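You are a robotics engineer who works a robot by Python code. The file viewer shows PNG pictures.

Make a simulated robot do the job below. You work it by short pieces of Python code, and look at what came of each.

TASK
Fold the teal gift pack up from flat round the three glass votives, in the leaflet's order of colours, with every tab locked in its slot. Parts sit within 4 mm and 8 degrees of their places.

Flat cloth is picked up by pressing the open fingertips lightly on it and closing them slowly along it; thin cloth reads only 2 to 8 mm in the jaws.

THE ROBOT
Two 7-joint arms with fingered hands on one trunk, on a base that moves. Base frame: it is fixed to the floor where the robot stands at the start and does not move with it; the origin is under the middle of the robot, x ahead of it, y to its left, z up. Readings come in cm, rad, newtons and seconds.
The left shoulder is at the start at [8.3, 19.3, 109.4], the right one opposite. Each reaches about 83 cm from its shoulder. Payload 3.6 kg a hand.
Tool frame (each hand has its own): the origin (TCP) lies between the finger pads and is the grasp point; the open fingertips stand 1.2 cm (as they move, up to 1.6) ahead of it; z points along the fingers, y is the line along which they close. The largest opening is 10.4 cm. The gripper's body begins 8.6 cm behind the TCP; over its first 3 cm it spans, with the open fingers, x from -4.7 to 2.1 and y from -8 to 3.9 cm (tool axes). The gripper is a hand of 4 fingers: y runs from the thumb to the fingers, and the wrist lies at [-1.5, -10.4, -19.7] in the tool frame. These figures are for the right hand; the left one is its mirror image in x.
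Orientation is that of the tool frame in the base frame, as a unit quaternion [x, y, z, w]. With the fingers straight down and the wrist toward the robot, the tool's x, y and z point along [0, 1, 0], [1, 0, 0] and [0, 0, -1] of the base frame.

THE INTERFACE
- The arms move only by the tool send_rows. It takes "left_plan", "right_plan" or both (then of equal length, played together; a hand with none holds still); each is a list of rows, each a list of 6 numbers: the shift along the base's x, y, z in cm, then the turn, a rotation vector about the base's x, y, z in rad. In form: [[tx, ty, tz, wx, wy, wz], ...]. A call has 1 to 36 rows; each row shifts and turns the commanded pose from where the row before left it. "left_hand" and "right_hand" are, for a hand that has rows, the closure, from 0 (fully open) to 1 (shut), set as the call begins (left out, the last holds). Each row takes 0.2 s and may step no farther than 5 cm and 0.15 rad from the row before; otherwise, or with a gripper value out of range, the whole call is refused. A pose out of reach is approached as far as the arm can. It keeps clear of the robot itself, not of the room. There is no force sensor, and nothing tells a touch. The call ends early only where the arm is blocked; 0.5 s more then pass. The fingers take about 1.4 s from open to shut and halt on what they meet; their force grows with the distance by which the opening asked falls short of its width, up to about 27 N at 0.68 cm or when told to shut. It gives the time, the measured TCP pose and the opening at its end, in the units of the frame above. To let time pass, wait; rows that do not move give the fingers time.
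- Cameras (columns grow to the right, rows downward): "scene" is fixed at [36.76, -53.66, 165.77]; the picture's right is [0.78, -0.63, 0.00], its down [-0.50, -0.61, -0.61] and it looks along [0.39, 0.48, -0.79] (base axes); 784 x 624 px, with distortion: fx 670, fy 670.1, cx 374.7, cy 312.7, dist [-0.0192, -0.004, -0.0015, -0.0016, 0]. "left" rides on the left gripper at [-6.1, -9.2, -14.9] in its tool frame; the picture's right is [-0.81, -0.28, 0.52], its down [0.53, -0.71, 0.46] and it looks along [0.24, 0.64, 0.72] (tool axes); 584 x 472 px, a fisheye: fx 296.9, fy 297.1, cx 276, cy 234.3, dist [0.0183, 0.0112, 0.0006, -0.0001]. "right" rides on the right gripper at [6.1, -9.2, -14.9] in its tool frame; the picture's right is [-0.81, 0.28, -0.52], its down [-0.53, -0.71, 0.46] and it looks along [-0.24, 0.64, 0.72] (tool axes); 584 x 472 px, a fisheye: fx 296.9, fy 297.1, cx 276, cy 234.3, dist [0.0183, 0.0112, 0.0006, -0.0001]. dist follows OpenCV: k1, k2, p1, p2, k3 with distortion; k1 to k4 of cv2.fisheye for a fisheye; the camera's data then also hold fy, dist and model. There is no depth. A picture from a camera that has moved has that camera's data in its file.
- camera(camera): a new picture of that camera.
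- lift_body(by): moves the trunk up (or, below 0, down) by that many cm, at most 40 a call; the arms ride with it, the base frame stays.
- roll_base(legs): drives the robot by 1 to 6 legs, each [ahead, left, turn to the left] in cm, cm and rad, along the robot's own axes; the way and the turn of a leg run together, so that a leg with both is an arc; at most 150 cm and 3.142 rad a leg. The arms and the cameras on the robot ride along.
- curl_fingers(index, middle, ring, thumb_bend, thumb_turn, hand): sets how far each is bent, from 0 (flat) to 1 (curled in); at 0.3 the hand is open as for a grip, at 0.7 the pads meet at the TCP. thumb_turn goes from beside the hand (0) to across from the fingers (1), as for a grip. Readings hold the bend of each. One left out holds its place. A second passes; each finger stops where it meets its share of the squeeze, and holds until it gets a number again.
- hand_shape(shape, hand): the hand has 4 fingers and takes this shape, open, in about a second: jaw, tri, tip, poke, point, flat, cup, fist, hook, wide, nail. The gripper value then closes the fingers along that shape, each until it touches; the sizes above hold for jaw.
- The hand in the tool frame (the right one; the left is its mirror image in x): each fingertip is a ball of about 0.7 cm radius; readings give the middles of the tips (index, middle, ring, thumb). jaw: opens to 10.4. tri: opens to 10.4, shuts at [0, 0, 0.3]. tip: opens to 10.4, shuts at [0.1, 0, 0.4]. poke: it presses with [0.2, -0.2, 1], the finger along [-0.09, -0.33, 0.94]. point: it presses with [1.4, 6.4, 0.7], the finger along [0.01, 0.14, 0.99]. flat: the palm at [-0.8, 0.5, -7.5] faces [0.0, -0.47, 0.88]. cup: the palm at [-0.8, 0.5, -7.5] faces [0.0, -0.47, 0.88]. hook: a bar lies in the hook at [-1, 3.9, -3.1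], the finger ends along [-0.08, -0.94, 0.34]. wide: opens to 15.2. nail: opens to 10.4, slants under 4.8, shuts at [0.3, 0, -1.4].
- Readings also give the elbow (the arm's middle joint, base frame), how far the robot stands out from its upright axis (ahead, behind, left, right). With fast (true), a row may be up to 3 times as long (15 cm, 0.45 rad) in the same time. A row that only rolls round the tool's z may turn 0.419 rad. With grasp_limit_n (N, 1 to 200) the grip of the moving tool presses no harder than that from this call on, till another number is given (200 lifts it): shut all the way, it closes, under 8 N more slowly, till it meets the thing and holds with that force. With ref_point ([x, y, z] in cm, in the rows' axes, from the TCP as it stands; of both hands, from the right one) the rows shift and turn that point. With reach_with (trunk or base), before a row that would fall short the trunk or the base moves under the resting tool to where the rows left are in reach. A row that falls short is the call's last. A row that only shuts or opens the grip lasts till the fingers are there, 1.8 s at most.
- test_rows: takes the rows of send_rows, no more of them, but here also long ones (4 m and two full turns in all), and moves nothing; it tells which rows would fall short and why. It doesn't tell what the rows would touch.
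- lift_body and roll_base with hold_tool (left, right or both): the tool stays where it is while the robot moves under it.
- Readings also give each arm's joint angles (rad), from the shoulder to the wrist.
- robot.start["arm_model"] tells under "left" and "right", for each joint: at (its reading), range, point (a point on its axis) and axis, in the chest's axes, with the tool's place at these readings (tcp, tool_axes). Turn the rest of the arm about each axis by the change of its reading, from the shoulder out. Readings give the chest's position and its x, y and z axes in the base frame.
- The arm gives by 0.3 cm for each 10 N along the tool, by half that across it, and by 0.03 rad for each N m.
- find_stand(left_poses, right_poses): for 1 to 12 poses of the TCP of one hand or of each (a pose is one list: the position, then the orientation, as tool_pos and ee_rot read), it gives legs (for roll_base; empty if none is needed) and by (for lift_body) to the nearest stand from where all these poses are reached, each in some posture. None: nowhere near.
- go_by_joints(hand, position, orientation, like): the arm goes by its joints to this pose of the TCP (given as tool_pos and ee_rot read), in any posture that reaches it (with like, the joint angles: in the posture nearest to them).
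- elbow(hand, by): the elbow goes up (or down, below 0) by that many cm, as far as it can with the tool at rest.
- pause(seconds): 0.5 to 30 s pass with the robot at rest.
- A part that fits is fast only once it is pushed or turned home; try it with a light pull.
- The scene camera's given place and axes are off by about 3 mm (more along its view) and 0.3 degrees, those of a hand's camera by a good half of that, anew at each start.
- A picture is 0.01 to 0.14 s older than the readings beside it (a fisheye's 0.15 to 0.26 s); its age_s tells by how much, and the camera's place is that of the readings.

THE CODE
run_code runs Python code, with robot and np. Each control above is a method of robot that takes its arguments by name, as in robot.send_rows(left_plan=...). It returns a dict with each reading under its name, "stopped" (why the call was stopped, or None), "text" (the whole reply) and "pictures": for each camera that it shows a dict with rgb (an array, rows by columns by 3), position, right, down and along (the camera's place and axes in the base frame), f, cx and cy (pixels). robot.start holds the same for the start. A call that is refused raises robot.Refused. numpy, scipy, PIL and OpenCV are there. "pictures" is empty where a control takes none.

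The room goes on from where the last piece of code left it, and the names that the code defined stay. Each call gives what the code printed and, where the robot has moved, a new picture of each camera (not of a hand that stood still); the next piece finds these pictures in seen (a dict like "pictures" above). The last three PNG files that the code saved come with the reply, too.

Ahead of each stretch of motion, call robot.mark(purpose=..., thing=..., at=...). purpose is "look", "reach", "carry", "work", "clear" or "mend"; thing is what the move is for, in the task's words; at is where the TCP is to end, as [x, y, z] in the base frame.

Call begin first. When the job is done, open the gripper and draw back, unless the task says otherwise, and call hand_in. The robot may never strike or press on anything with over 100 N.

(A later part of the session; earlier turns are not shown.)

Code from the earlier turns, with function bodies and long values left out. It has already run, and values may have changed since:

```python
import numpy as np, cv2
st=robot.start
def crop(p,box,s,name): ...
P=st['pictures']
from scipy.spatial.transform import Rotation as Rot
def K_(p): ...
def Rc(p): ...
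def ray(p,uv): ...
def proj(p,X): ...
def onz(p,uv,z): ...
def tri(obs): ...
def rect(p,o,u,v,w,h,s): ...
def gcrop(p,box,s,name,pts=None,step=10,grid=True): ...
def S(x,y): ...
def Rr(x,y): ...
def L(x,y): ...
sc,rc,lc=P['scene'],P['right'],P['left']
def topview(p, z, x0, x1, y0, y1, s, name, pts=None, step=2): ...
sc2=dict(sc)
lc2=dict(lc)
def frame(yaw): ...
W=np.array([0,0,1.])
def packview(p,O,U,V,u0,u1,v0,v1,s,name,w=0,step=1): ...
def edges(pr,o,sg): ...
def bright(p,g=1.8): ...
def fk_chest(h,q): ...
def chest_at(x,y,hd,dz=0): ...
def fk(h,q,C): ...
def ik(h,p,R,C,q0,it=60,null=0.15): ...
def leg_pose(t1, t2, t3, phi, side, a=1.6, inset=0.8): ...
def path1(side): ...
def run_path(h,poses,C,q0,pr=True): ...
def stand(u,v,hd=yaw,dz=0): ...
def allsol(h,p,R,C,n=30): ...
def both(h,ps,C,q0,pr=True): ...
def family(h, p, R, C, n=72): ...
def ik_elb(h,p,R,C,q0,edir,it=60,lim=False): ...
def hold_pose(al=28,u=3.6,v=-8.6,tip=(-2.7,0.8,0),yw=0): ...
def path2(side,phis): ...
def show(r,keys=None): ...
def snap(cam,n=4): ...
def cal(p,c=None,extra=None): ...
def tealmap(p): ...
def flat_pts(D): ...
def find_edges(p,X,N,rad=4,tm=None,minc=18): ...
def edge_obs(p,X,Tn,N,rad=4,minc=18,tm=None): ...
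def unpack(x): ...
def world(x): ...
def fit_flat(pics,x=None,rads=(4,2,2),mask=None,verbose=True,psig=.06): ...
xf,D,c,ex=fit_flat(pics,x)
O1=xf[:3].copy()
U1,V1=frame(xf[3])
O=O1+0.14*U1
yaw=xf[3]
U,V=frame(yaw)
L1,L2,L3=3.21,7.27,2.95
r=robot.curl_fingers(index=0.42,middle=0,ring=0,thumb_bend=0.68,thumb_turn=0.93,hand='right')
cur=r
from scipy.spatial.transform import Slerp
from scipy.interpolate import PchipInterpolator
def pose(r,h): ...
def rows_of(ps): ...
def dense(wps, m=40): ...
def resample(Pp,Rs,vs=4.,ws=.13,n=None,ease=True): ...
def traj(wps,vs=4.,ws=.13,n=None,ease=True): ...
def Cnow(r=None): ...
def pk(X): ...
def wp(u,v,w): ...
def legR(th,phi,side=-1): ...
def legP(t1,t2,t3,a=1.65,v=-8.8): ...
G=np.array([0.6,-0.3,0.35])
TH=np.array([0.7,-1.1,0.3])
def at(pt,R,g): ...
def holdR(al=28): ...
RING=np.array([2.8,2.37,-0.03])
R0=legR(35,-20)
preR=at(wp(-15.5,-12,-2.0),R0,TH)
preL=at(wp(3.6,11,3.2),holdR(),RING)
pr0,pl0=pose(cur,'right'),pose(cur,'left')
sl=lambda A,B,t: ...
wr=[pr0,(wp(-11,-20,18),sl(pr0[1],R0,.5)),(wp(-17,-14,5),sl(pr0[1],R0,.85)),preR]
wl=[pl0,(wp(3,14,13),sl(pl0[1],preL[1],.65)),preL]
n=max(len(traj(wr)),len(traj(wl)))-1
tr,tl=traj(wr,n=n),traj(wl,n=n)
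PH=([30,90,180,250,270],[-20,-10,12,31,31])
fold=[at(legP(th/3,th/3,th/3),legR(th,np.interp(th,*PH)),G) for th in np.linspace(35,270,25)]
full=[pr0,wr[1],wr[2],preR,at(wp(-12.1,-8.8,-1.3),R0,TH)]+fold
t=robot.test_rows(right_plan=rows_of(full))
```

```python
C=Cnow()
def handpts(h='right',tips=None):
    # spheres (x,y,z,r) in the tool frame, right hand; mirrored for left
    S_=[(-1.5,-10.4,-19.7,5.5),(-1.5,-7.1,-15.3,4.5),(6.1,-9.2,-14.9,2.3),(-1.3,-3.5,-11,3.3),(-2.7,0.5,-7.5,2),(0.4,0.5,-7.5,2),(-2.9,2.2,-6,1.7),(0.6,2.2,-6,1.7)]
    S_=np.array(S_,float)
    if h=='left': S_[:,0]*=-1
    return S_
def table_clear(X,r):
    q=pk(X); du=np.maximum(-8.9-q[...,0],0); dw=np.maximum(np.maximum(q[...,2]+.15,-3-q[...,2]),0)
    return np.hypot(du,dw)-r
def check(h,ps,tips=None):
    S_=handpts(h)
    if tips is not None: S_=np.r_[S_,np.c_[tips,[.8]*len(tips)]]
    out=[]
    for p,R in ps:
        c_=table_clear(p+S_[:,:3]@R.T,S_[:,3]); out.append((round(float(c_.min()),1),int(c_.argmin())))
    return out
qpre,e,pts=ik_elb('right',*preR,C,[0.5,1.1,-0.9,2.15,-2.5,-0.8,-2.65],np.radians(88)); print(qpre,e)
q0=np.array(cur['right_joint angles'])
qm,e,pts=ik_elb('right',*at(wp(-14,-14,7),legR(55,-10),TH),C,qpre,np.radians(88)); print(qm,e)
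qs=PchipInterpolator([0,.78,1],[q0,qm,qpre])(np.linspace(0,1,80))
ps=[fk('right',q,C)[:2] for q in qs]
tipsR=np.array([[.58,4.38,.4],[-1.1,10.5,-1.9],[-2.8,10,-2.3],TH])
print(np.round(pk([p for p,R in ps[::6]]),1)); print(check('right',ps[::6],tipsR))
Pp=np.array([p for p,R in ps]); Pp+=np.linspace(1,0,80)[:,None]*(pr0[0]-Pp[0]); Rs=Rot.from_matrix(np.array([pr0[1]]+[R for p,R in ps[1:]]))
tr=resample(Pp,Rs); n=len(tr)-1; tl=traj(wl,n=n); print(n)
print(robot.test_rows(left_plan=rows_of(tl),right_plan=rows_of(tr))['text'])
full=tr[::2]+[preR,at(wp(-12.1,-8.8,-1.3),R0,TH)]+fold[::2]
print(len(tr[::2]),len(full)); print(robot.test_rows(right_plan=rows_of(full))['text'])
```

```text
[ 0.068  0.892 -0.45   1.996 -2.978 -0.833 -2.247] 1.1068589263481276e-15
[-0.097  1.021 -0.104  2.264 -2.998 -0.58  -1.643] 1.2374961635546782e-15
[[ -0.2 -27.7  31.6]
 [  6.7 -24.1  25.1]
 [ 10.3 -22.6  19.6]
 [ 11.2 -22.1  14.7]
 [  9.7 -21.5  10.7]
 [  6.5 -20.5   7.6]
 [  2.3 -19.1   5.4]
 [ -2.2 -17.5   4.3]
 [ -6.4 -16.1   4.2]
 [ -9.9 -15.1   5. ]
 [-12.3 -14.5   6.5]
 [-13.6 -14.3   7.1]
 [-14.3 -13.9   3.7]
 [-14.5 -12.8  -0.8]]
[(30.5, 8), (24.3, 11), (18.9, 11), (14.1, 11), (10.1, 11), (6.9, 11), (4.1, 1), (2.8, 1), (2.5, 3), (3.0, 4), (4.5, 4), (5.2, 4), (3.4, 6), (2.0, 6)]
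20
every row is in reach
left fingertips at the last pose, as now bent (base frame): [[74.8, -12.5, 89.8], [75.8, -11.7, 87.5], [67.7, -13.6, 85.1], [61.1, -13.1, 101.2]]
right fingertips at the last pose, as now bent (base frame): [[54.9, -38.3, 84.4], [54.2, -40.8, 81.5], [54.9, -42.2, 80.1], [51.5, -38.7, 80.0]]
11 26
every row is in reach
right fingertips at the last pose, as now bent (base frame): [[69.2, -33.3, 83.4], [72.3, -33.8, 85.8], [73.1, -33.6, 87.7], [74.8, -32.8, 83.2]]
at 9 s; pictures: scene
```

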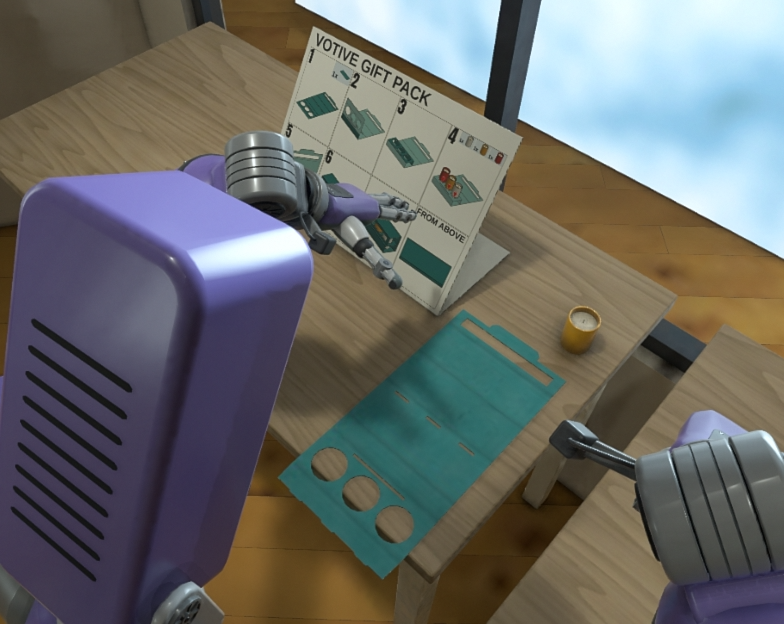

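```python
WR={'right':np.array([-1.5,-10.4,-19.7]),'left':np.array([1.5,-10.4,-19.7])}
def wrist_arc(h,A,B,bulge,g=1.,m=80):
    t=np.linspace(0,1,m); a=A[0]+A[1]@WR[h]; b=B[0]+B[1]@WR[h]
    Wp=a+(b-a)*t[:,None]+4*(t*(1-t))[:,None]*np.array(bulge)
    Rs=Slerp([0,1],Rot.from_matrix([A[1],B[1]]))(g(t) if callable(g) else t**g)
    return Wp-Rs.apply(WR[h]),Rs
for g in [lambda t:t, lambda t:1-(1-t)**1.3]:
    Pp,Rs=wrist_arc('right',pr0,preR,0.5*U-1.5*V,g)
    tr=resample(Pp,Rs); print(len(tr)); print(np.round(pk([p for p,R in tr]),1)); print(check('right',tr,tipsR))
    full=tr[::2]+[preR,at(wp(-12.1,-8.8,-1.3),R0,TH)]+fold[::2]
    print(robot.test_rows(right_plan=rows_of(tr))['text'][:300]); print(robot.test_rows(right_plan=rows_of(full))['text'][:300])
```

```text
15
[[ -0.2 -27.7  31.6]
 [ -0.1 -26.8  29.5]
 [ -0.  -25.3  26.2]
 [ -0.2 -23.6  22.9]
 [ -0.5 -22.   19.9]
 [ -1.1 -20.5  17.1]
 [ -1.9 -19.   14.4]
 [ -3.  -17.6  12. ]
 [ -4.3 -16.3   9.6]
 [ -5.8 -15.2   7.4]
 [ -7.6 -14.3   5.2]
 [ -9.6 -13.5   3.1]
 [-11.9 -12.9   0.9]
 [-13.5 -12.6  -0.6]
 [-14.4 -12.5  -1.4]]
[(30.5, 8), (28.6, 11), (25.2, 11), (21.9, 11), (18.9, 11), (16.0, 11), (13.4, 11), (10.9, 11), (8.5, 11), (6.3, 11), (4.1, 11), (2.5, 11), (1.6, 6), (1.4, 6), (2.0, 6)]
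right hand would fall short: row 5, 6, 7, 8, 9, 10, 11, 12, 13, 14 (row 5: joint 4 at its end (1 is at the shoulder); short by 0.9 cm and 0.035 rad; another posture of the arm reaches the last pose; with reach_with the robot looks for a place from which the rows are in reach)
right fingertips at the
right hand would fall short: row 3, 4, 5, 6, 7, 8, 9, 10, 11, 12, 13, 14 (row 3: joint 4 at its end (1 is at the shoulder); short by 4.2 cm and 0.157 rad; another posture of the arm reaches the last pose; with reach_with the robot looks for a place from which the rows are in reach)
right fingertips 
16
[[ -0.2 -27.7  31.6]
 [  0.  -26.7  30. ]
 [  0.3 -24.9  27.5]
 [  0.4 -23.2  25.2]
 [  0.2 -21.6  23. ]
 [ -0.2 -20.1  21. ]
 [ -0.9 -18.6  19. ]
 [ -1.8 -17.3  17. ]
 [ -3.  -16.1  15. ]
 [ -4.5 -15.1  12.9]
 [ -6.3 -14.3  10.6]
 [ -8.4 -13.6   8. ]
 [-10.6 -13.1   5. ]
 [-12.6 -12.8   2. ]
 [-13.9 -12.6  -0.2]
 [-14.4 -12.5  -1.4]]
[(30.5, 8), (29.0, 11), (26.5, 11), (24.2, 11), (22.0, 11), (19.9, 11), (17.9, 11), (15.9, 11), (13.9, 11), (11.8, 11), (9.5, 11), (6.8, 11), (4.6, 11), (2.6, 6), (1.8, 6), (2.0, 6)]
right hand would fall short: row 6, 7, 8, 9, 10, 11, 12, 13, 14, 15 (row 6: joint 4 at its end (1 is at the shoulder); short by 0.9 cm and 0.035 rad; another posture of the arm reaches the last pose; with reach_with the robot looks for a place from which the rows are in reach)
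right fingertips at th
right hand would fall short: row 3, 4, 5, 6, 7, 8, 9, 10, 11, 12, 13, 14 (row 3: joint 4 at its end (1 is at the shoulder); short by 0.9 cm and 0.035 rad; another posture of the arm reaches the last pose; with reach_with the robot looks for a place from which the rows are in reach)
right fingertips
at 9 s; pictures: scene
```

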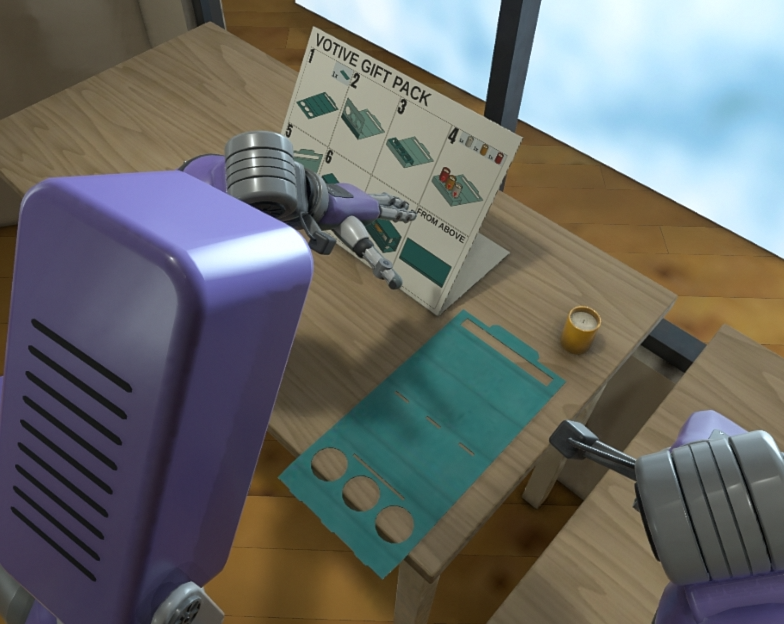

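```python
def arc2(h,A,B,bulge,g,m=80):
    t=np.linspace(0,1,m); a=A[0]+A[1]@WR[h]; b=B[0]+B[1]@WR[h]
    Wp=a+(b-a)*t[:,None]+(6.75*t*(1-t)**2)[:,None]*np.array(bulge)
    Rs=Slerp([0,1],Rot.from_matrix([A[1],B[1]]))(g(t))
    return Wp-Rs.apply(WR[h]),Rs
Pp,Rs=arc2('right',pr0,preR,4*U-3*V,lambda t:1-(1-t)**1.3)
tr=resample(Pp,Rs); print(len(tr)); print(np.round(pk([p for p,R in tr]),1)); print(check('right',tr,tipsR))
sh=fk('right',q0,C)[2][1]; print(np.round([np.linalg.norm(p+R@WR['right']-sh) for p,R in tr],1)); print(np.round([np.linalg.norm(p+R@WR['right']-sh) for p,R in fold],1))
full=tr+[at(wp(-12.1,-8.8,-1.3),R0,TH)]+fold[::2]
n=len(tr)-1; tl=traj(wl,n=n)
print(robot.test_rows(right_plan=rows_of(tr),left_plan=rows_of(tl))['text'][:300]); print(robot.test_rows(right_plan=rows_of(full))['text'][:300])
print(check('left',tl,np.array(cur['left_fingertips']))); print(check('right',fold,tipsR[1:]))
```

```text
16
[[ -0.2 -27.7  31.6]
 [  0.9 -27.1  30. ]
 [  2.3 -26.   27.4]
 [  3.2 -24.7  25.1]
 [  3.5 -23.2  22.9]
 [  3.3 -21.7  20.8]
 [  2.6 -20.1  18.8]
 [  1.3 -18.5  16.8]
 [ -0.4 -16.9  14.7]
 [ -2.6 -15.5  12.6]
 [ -5.1 -14.3  10.2]
 [ -7.8 -13.3   7.7]
 [-10.3 -12.7   5. ]
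 [-12.6 -12.5   2.1]
 [-13.9 -12.5  -0.2]
 [-14.4 -12.5  -1.4]]
[(30.5, 8), (29.0, 11), (26.5, 11), (24.1, 11), (21.9, 11), (19.8, 11), (17.7, 11), (15.7, 11), (13.6, 11), (11.5, 11), (8.8, 1), (6.4, 3), (4.4, 11), (2.6, 6), (1.8, 6), (2.0, 6)]
[36.2 35.2 33.6 32.  30.4 28.7 27.2 26.  25.3 25.2 26.1 27.9 30.6 33.8 36.2 37.5]
[33.4 31.4 29.8 28.5 27.6 27.1 27.1 27.4 28.  28.8 29.7 30.7 31.9 33.1 34.6 36.1 37.7 39.4 41.4 43.5 45.7 48.1 50.6 53.4 56.1]
right hand would fall short: row 8 (row 8: joint 5 at its end (1 is at the shoulder); short by 0.8 cm and 0.035 rad; another posture of the arm reaches the last pose; with reach_with the robot looks for a place from which the rows are in reach)
left fingertips at the last pose, as now bent (base fra
right hand would fall short: row 8 (row 8: joint 5 at its end (1 is at the shoulder); short by 0.8 cm and 0.035 rad; another posture of the arm reaches the last pose; with reach_with the robot looks for a place from which the rows are in reach)
right fingertips at the last pose, as now bent (base fr
[(20.6, 10), (20.2, 10), (19.3, 10), (18.3, 10), (17.2, 10), (16.1, 10), (14.9, 10), (13.6, 10), (12.3, 10), (10.9, 10), (9.5, 10), (8.0, 10), (6.3, 10), (4.5, 10), (3.2, 10), (2.6, 10)]
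[(3.1, 4), (3.5, 3), (4.0, 3), (4.6, 3), (5.3, 4), (5.6, 6), (5.4, 9), (4.1, 9), (2.8, 9), (1.6, 9), (0.5, 9), (-0.4, 9), (-0.8, 8), (-0.8, 8), (-0.8, 8), (-0.8, 8), (-0.8, 8), (-0.8, 8), (-0.8, 8), (-0.8, 8), (-0.5, 8), (0.4, 8), (1.4, 8), (1.8, 10), (0.8, 10)]
at 9 s; pictures: scene
```

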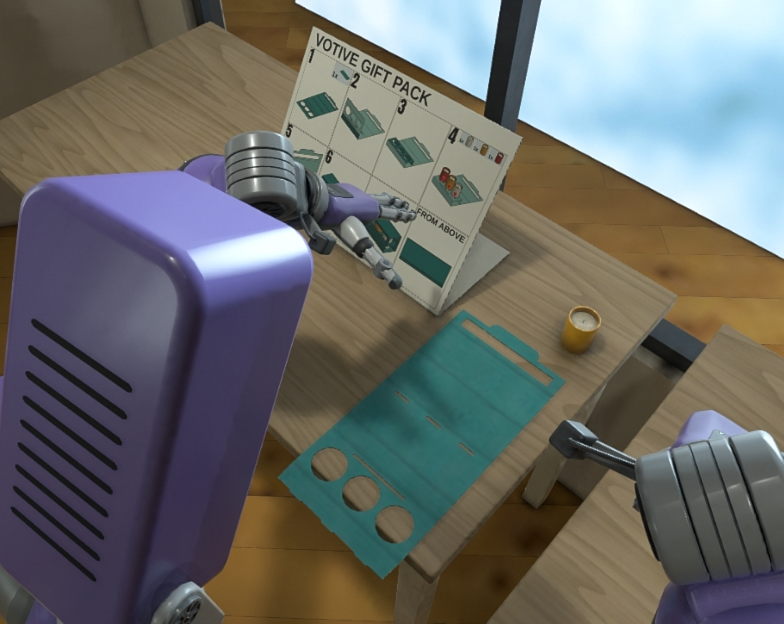

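```python
def on_tool_x(p,uv,ps,x):
    d=ray(p,uv)@ps[1]; o=(p['position']-ps[0])@ps[1]; t=(x-o[0])/d[:,0]; return o+d*t[:,None]
sl0,sr0=pose(st,'left'),pose(st,'right'); scc=cal(sc2)
gcrop(sc2,(100,120,180,210),12,'a.png',pts=sl0[0]+np.array(st['left_fingertips'])@sl0[1].T)
q=dict(scc); gcrop(q,(250,335,335,425),12,'b.png',pts=sr0[0]+np.array(st['right_fingertips'])@sr0[1].T)
gcrop(scc,(100,120,180,210),12,'a.png',pts=sl0[0]+np.array(st['left_fingertips'])@sl0[1].T)
```

```text
at 9 s; pictures: b.png, a.png
```

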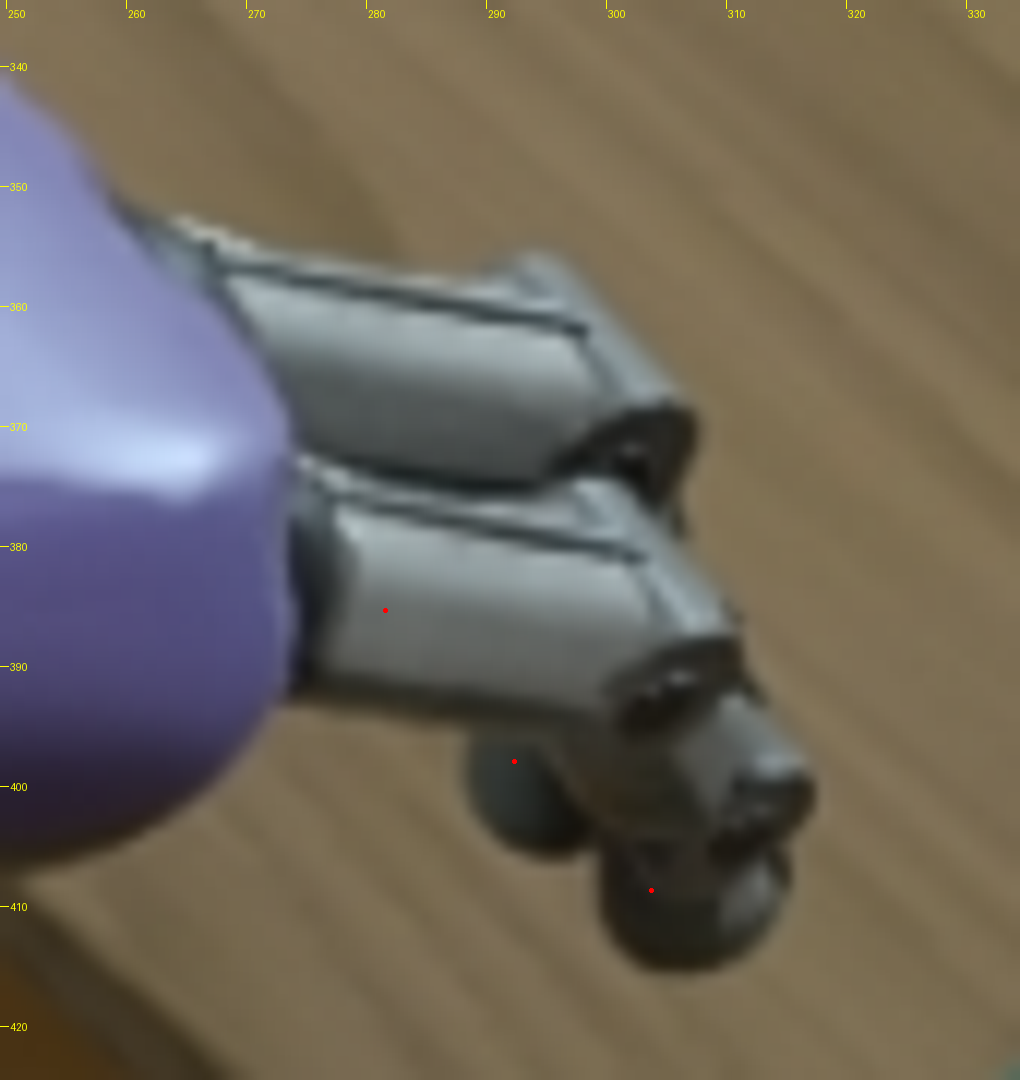

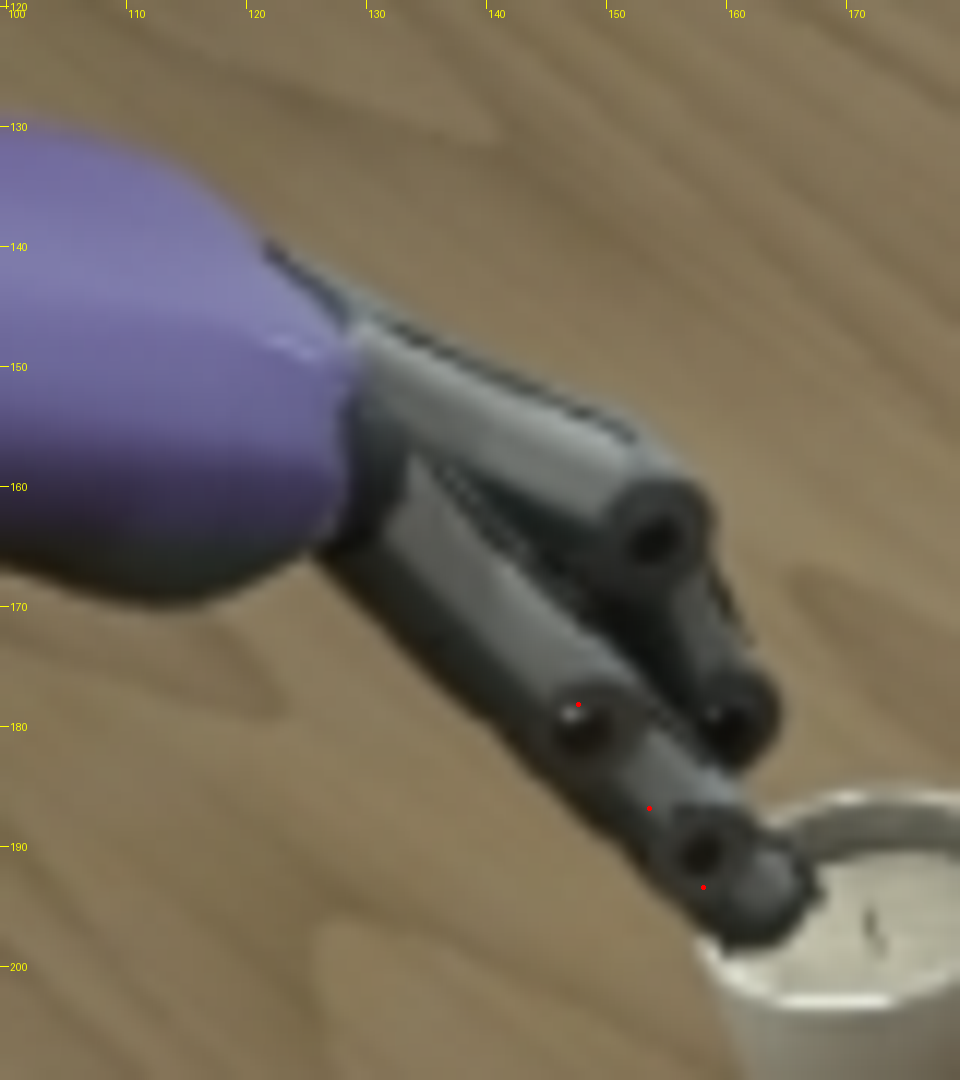

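```python
off=np.array([3.5,-0.3])
print('index',on_tool_x(scc,np.array([(129,160),(148,180),(158,190),(161.8,193.2)])-off,sl0,-1.1))
print('middle',on_tool_x(scc,np.array([(126,149),(154,163.5),(160,179)])-off,sl0,0.55))
print('ring',on_tool_x(scc,np.array([(274,390),(305.5,391),(312.5,402)])-off,sr0,-3.4))
gcrop(bright(cal(lc2),1.5),(215,180,345,410),5,'a.png',pts=sl0[0]+np.array(st['left_fingertips'])@sl0[1].T)
gcrop(bright(cal(rc),1.8),(210,180,340,410),5,'b.png',pts=sr0[0]+np.array(st['right_fingertips'])@sr0[1].T)
S3=snap('scene'); rr=robot.camera(camera='scene'); cur=rr; show(rr,['tips','bend','pos'])
pl=pose(rr,'left')
gcrop(bright(cal(S3),1.3),(350,180,430,300),9,'c.png',pts=pl[0]+np.array(rr['left_fingertips'])@pl[1].T)
```

```text
index [[-1.1    2.922 -7.29 ]
 [-1.1    4.397 -3.173]
 [-1.1    5.249 -0.939]
 [-1.1    5.61  -0.157]]
middle [[ 0.55   3.461 -7.746]
 [ 0.55   6.346 -3.884]
 [ 0.55   6.473 -1.108]]
ring [[-3.4    2.928 -6.925]
 [-3.4    5.688 -3.919]
 [-3.4    6.213 -1.535]]
Traceback (most recent call last):
  File "code23", line 9, in <module>
    pl=pose(rr,'left')
  File "code17", line 6, in pose
    def pose(r,h): return np.array(r[h+'_tool_pos'],float),Rot.from_quat(r[h+'_ee_rot']).as_matrix()
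                                   ~^^^^^^^^^^^^^^^
KeyError: 'left_tool_pos'
at 9 s; pictures: a.png, b.png
```

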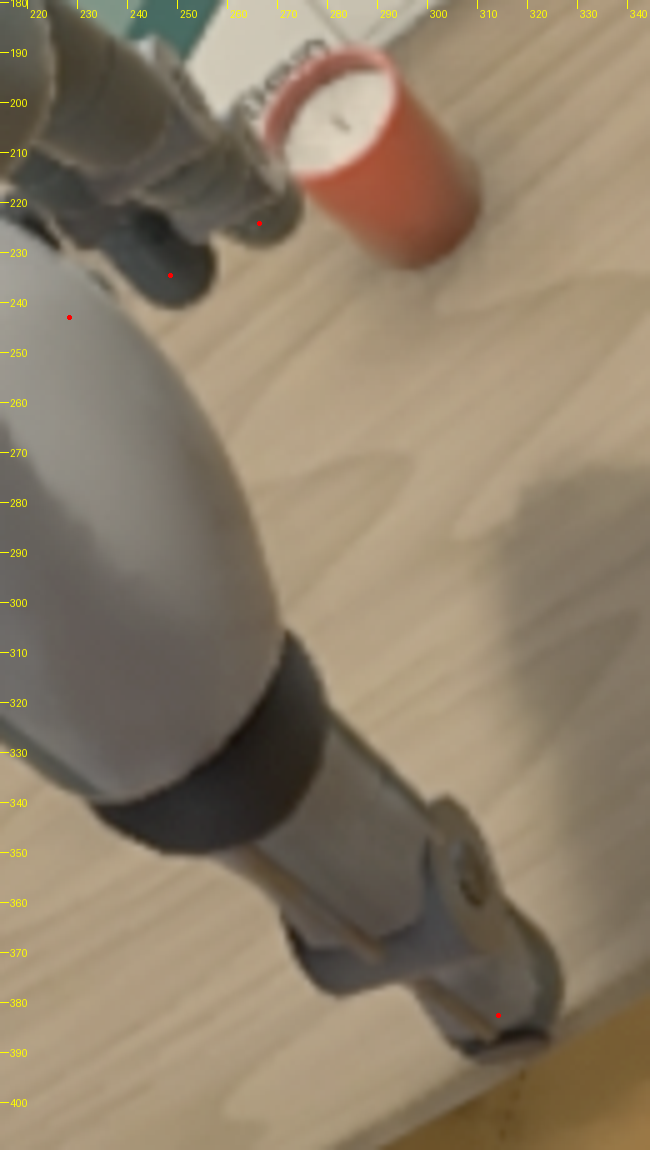

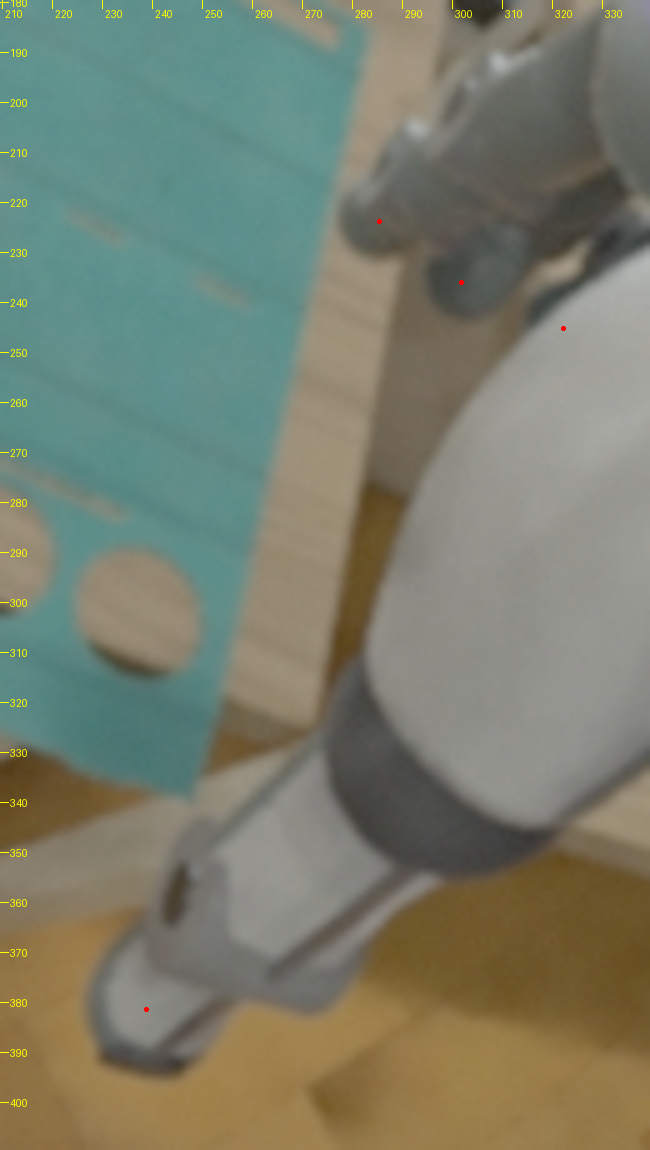

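```python
r=robot.curl_fingers(index=0.42,middle=0.95,ring=0.95,thumb_bend=0.68,thumb_turn=0.945,hand='right'); cur=r
show(r,['bend','tips','pos'])
pr0,pl0=pose(cur,'right'),pose(cur,'left'); C=Cnow()
tipsR=np.array([[.58,4.38,.4],[-1.0,2.5,-2.4],[-2.8,2.3,-2.6],TH])
def legP(t1,t2,t3,a=1.8,v=-8.9):
    D_=lambda t:-np.cos(np.radians(t))*U+np.sin(np.radians(t))*W
    return O-0.07*W+L1*D_(t1)+L2*D_(t1+t2)+a*D_(t1+t2+t3)+v*V
fold=[at(legP(th/3,th/3,th/3),legR(th,np.interp(th,*PH)),G) for th in np.linspace(35,270,25)]
print(check('right',fold,tipsR[1:]))
good=[]
for bu,bv in [(4,-3),(6,-1),(6,2),(8,0),(3,-7)]:
  for ge in [1.0,1.3,1.7]:
    Pp,Rs=arc2('right',pr0,preR,bu*U+bv*V,lambda t:1-(1-t)**ge); tr=resample(Pp,Rs)
    full=tr+[at(wp(-12.2,-8.9,-1.3),R0,TH)]+fold[::2]
    tx=robot.test_rows(right_plan=rows_of(full))['text'].split('\n')[0][:110]
    print(bu,bv,ge,len(tr),min(check('right',tr,tipsR)),tx)
```

```text
left_tool_pos [70.54, -8.31, 103.17]
left_bend [0.0, 0.0, 0.57, 0.13, 0.0]
left_fingertips [[-1.17, 9.6, -2.43], [1.12, 10.56, -1.94], [2.8, 2.37, -0.03], [-10.74, -4.15, -8.71]]
right_tool_pos [68.67, -52.4, 113.51]
right_bend [0.42, 0.9, 0.92, 0.67, 0.98]
right_fingertips [[0.65, 4.31, 0.44], [-0.97, -0.67, -4.17], [-2.47, -1.08, -4.99], [0.72, -1.22, 0.25]]
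chest position [27.56, -33.14, 110.42]
[(3.2, 4), (3.7, 3), (4.2, 3), (4.8, 3), (5.5, 4), (5.8, 6), (5.7, 6), (5.5, 6), (5.3, 6), (5.1, 6), (4.9, 6), (4.8, 6), (4.7, 6), (4.7, 6), (4.8, 6), (4.9, 7), (4.5, 7), (4.3, 7), (4.1, 7), (4.0, 7), (3.9, 7), (3.6, 10), (2.6, 10), (1.6, 10), (0.6, 10)]
4 -3 1.0 15 (1.2, 10) right hand would fall short: row 8 (row 8: joint 4, 5 at its end (1 is at the shoulder); short by 3.2 cm and 0
4 -3 1.3 16 (1.6, 10) right hand would fall short: row 8 (row 8: joint 5 at its end (1 is at the shoulder); short by 0.8 cm and 0.03
4 -3 1.7 18 (1.8, 10) every row is in reach
6 -1 1.0 15 (1.2, 10) every row is in reach
6 -1 1.3 16 (1.6, 10) every row is in reach
6 -1 1.7 18 (1.8, 10) every row is in reach
6 2 1.0 16 (1.2, 10) every row is in reach
6 2 1.3 16 (1.6, 10) every row is in reach
6 2 1.7 18 (1.8, 10) every row is in reach
8 0 1.0 16 (1.2, 10) every row is in reach
8 0 1.3 17 (1.6, 10) every row is in reach
8 0 1.7 18 (1.8, 10) every row is in reach
3 -7 1.0 15 (1.2, 10) right hand would fall short: row 8, 9, 10, 11, 12, 13, 14, 15, 16, 17, 18, 19, 20, 21, 23, 24, 25, 26, 27, 28 
3 -7 1.3 16 (1.6, 10) right hand would fall short: row 9, 10, 11, 12, 13, 14, 15, 16, 17, 18, 19, 20 (row 9: joint 3, 5 at its end (
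3 -7 1.7 18 (1.8, 10) every row is in reach
at 11 s; pictures: scene
```

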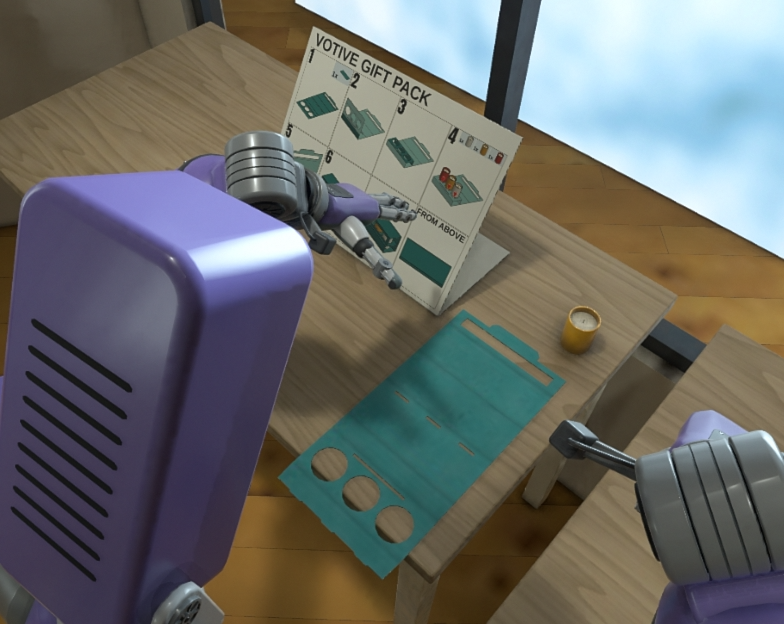

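```python
CMD={}
def send(left=None,right=None,**kw):
    global cur
    a={}
    if left is not None: a['left_plan']=rows_of(left)
    if right is not None: a['right_plan']=rows_of(right)
    r=robot.send_rows(**a,**kw); cur=r
    for h,t in (('left',left),('right',right)):
        if t is not None: CMD[h]=t[-1]
        if h in CMD:
            p,R=pose(r,h); print(h,'pk',pk(p).round(2),'err',((p-CMD[h][0])@np.array([U,V,W]).T).round(2),Rot.from_matrix(R@CMD[h][1].T).as_rotvec().round(3),'q',np.round(r[h+'_joint angles'],2),'w',r[h+'_gripper_width'])
    print('stopped',r['stopped'],'t',r['t'])
    return r
def tips(h,r=None):
    r=cur if r is None else r; p,R=pose(r,h); return p+np.array(r[h+'_fingertips'])@R.T
Pp,Rs=arc2('right',pr0,preR,6*U-1*V,lambda t:1-(1-t)**1.7); tr=resample(Pp,Rs)
wl[0]=pl0; tl=traj(wl,n=len(tr)-1)
robot.mark(purpose='reach',thing='teal gift pack (inner wall and base)',at=list(preR[0]))
r=send(tl,tr); print(r['text']); print(pk(tips('left')),pk(tips('right')))
```

```text
left pk [1.18 9.67 5.74] err [-0.05  0.02  0.09] [-0.     0.007  0.   ] q [ 0.53  0.78 -0.01  2.17  1.36 -0.86  0.74] w 16.58
right pk [-14.5  -12.61  -1.29] err [-0.09 -0.09  0.13] [-0.001  0.001 -0.001] q [ 0.22  1.04 -0.7   2.   -2.72 -0.89 -2.48] w 4.03
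stopped None t 14.6
t: 14.6
left_tool_pos: [65.43, -15.15, 87.66]
left_ee_rot: [0.566, 0.644, -0.343, 0.384]
left_gripper_width: 16.58
left_shape: fingers
left_bend: [0.0, 0.0, 0.57, 0.11, 0.0]
left_fingertips: [[-1.2, 9.74, -2.52], [1.12, 10.56, -1.94], [2.8, 2.37, -0.03], [-10.79, -4.31, -8.76]]
left_joint angles: [0.531, 0.775, -0.009, 2.175, 1.365, -0.864, 0.742]
left_elbow: [26.0, 7.81, 87.01]
right_tool_pos: [52.63, -39.21, 80.63]
right_ee_rot: [0.283, 0.72, 0.62, -0.131]
right_gripper_width: 4.03
right_shape: fingers
right_bend: [0.42, 0.95, 0.95, 0.67, 0.98]
right_fingertips: [[0.65, 4.31, 0.44], [-0.89, -1.3, -4.9], [-2.42, -1.51, -5.43], [0.72, -1.22, 0.25]]
right_joint angles: [0.225, 1.044, -0.705, 2.002, -2.716, -0.887, -2.484]
right_elbow: [30.71, -78.31, 92.29]
left joints allow a turn about the tool's z of: [3.491, -2.443]
right joints allow a turn about the tool's z of: [1.047, -0.698]
trunk travel left (down, up): [-32.5, 21.1]
robot x, y, heading: [21.22, -33.81, 0.127]
stands out: [57.9, 27.9, 48.7, 53.0]
chest position: [27.55, -33.14, 110.43]
chest axes: [[0.8325, 0.1036, -0.5443], [-0.1235, 0.9923, 0.0], [0.5401, 0.0673, 0.8389]]
[[10.937 11.337  7.918]
 [11.74  11.916  5.592]
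 [ 3.534 11.017  3.27 ]
 [-3.032 12.336 19.415]] [[-12.401 -11.979   2.506]
 [-15.939 -17.522  -1.866]
 [-15.032 -18.545  -2.759]
 [-15.685 -12.132  -1.946]]
at 15 s; pictures: scene, right, left
```

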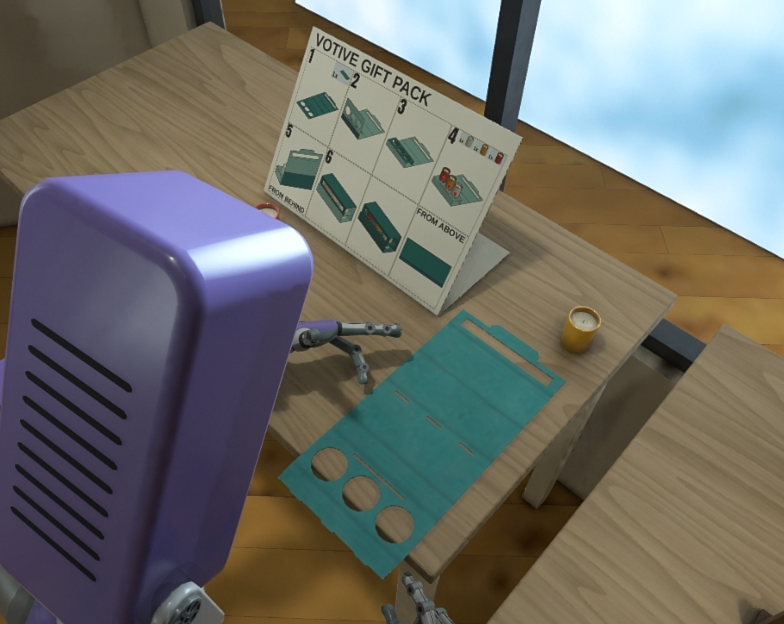

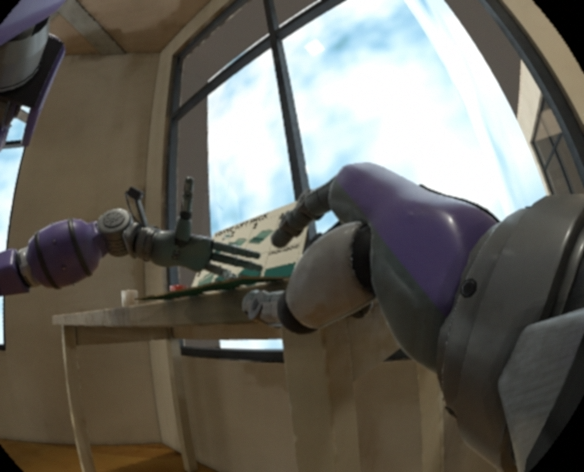

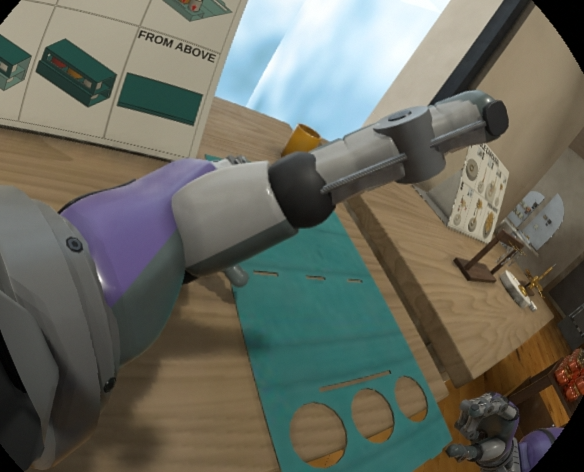

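```python
S4,L4,R4=snap('scene'),snap('left'),snap('right'); r4=cur
outl=[wp(u,s*9.8,0) for u in range(-10,26,2) for s in(1,-1)]+[wp(-13.43,v,0) for v in np.arange(-9.55,10,1.91)]
gcrop(bright(cal(S4),1.3),(330,310,420,400),10,'a.png',pts=np.r_[tips('left'),outl])
gcrop(bright(cal(S4),1.3),(360,550,450,624),10,'b.png',pts=np.r_[tips('right'),outl])
gcrop(bright(cal(R4),1.6),(120,200,320,350),6,'c.png',pts=np.r_[tips('right'),tips('left'),outl])
```

```text
at 15 s; pictures: a.png, b.png, c.png
```

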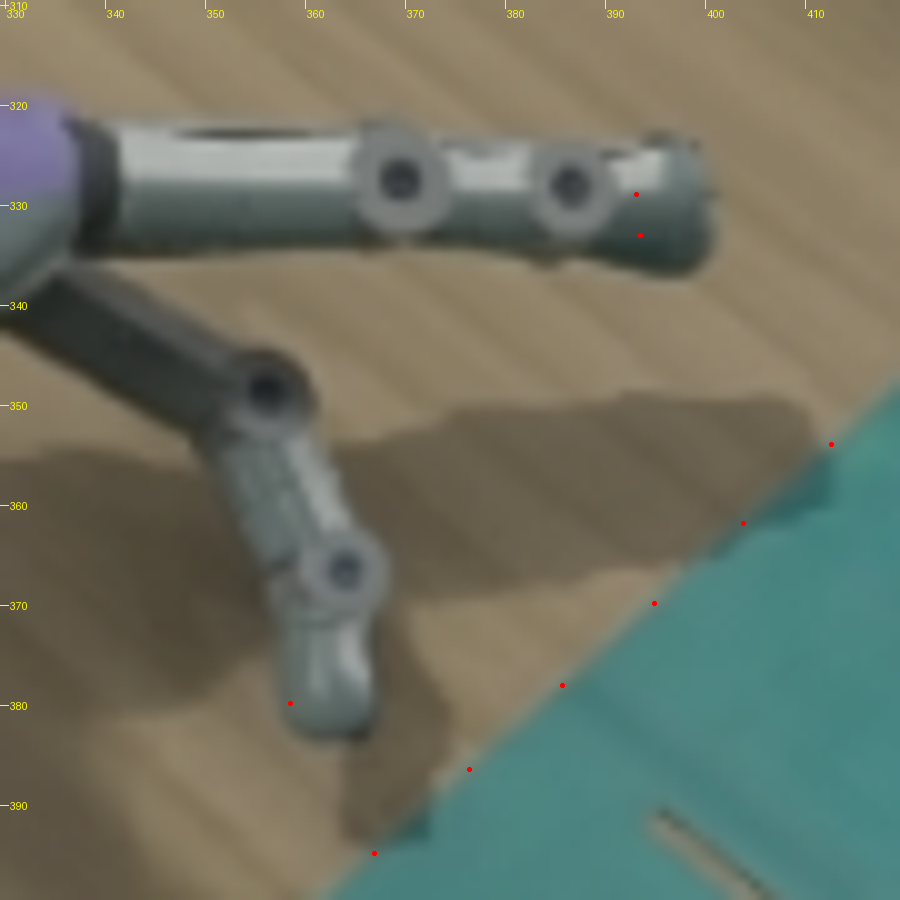

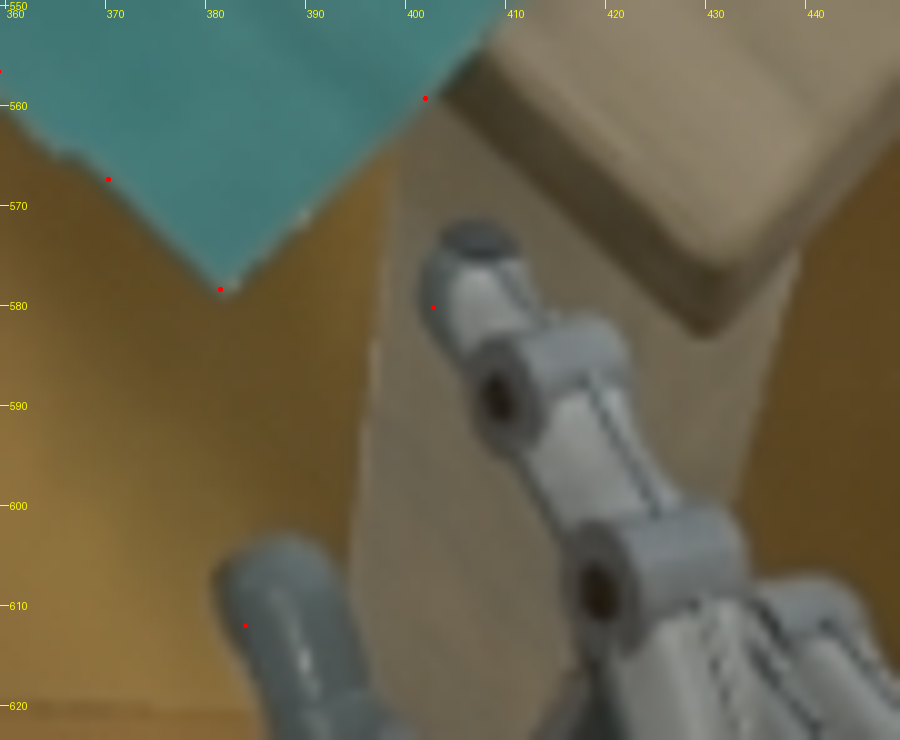

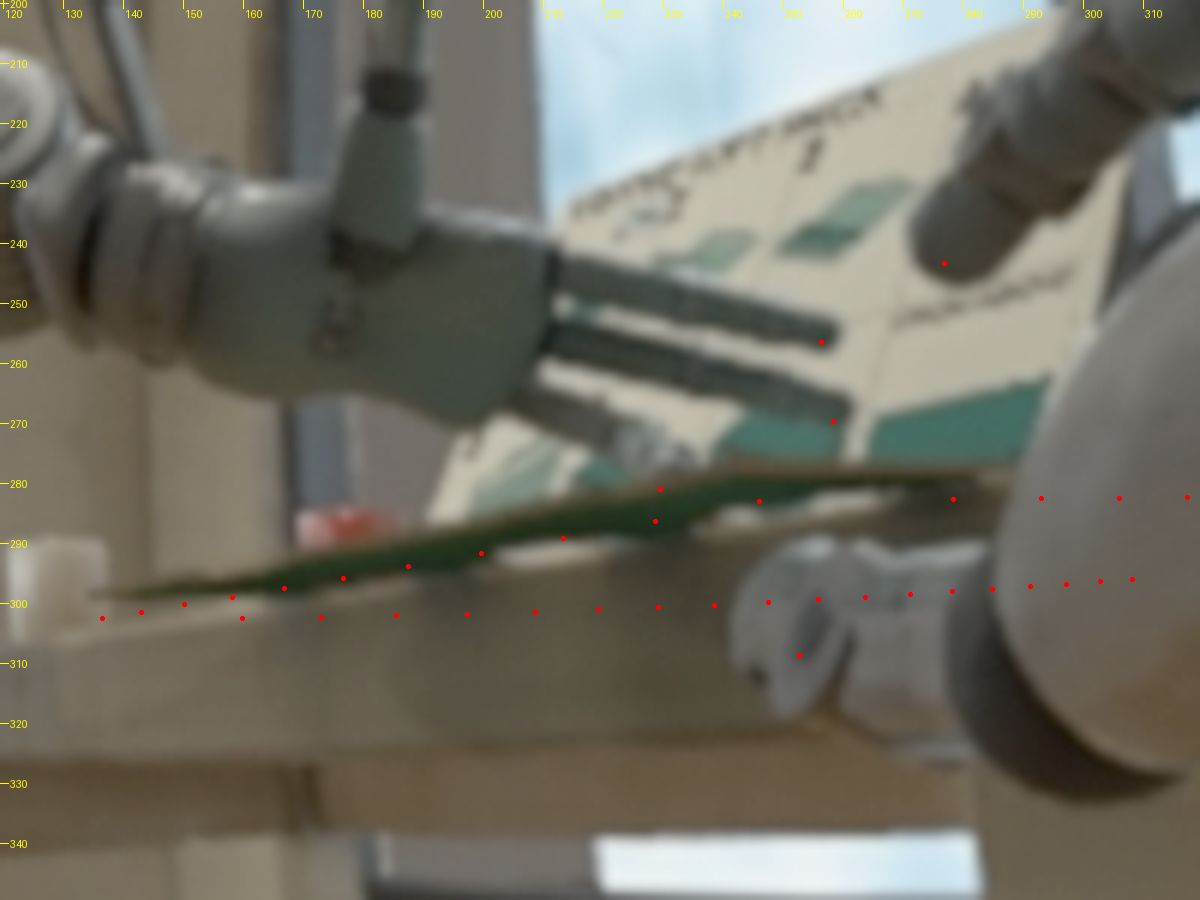

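```python
MOUNT={}
for h in('left','right'):
    p,R=pose(st,h); c_=P[h]; MOUNT[h]=((c_['position']-p)@R,R.T@Rc(c_))
def toolfrom(p):
    m=MOUNT[p['cam']]; R=Rc(p)@m[1].T; return p['position']-R@m[0],R
for h,p in(('left',L4),('right',R4),('left',seen['left']|{'cam':'left'}),('right',seen['right']|{'cam':'right'})):
    a=toolfrom(p); b=pose(r4,h); print(h,a[0]-b[0],Rot.from_matrix(a[1]@b[1].T).as_rotvec())
print(MOUNT)
a=toolfrom(L4)
gcrop(bright(cal(L4),1.3),(200,240,460,472),5,'a.png',pts=np.r_[a[0]+np.array(r4['left_fingertips'])@a[1].T,outl])
gcrop(bright(cal(L4),1.5),(420,370,540,472),8,'b.png',pts=np.r_[tips('right'),outl])
```

```text
left [-0.143 -0.2    0.075] [ 0.001 -0.001 -0.002]
right [-0.067 -0.217  0.269] [0.002 0.001 0.002]
left [-0.143 -0.2    0.075] [ 0.001 -0.001 -0.002]
right [-0.067 -0.217  0.269] [0.002 0.001 0.002]
{'left': (array([ -6.111,  -9.129, -14.964]), array([[-0.81 ,  0.533,  0.244],
       [-0.275, -0.713,  0.645],
       [ 0.518,  0.455,  0.724]])), 'right': (array([  5.978,  -9.289, -14.688]), array([[-0.809, -0.535, -0.245],
       [ 0.275, -0.712,  0.646],
       [-0.52 ,  0.455,  0.723]]))}
at 15 s; pictures: a.png, b.png
```

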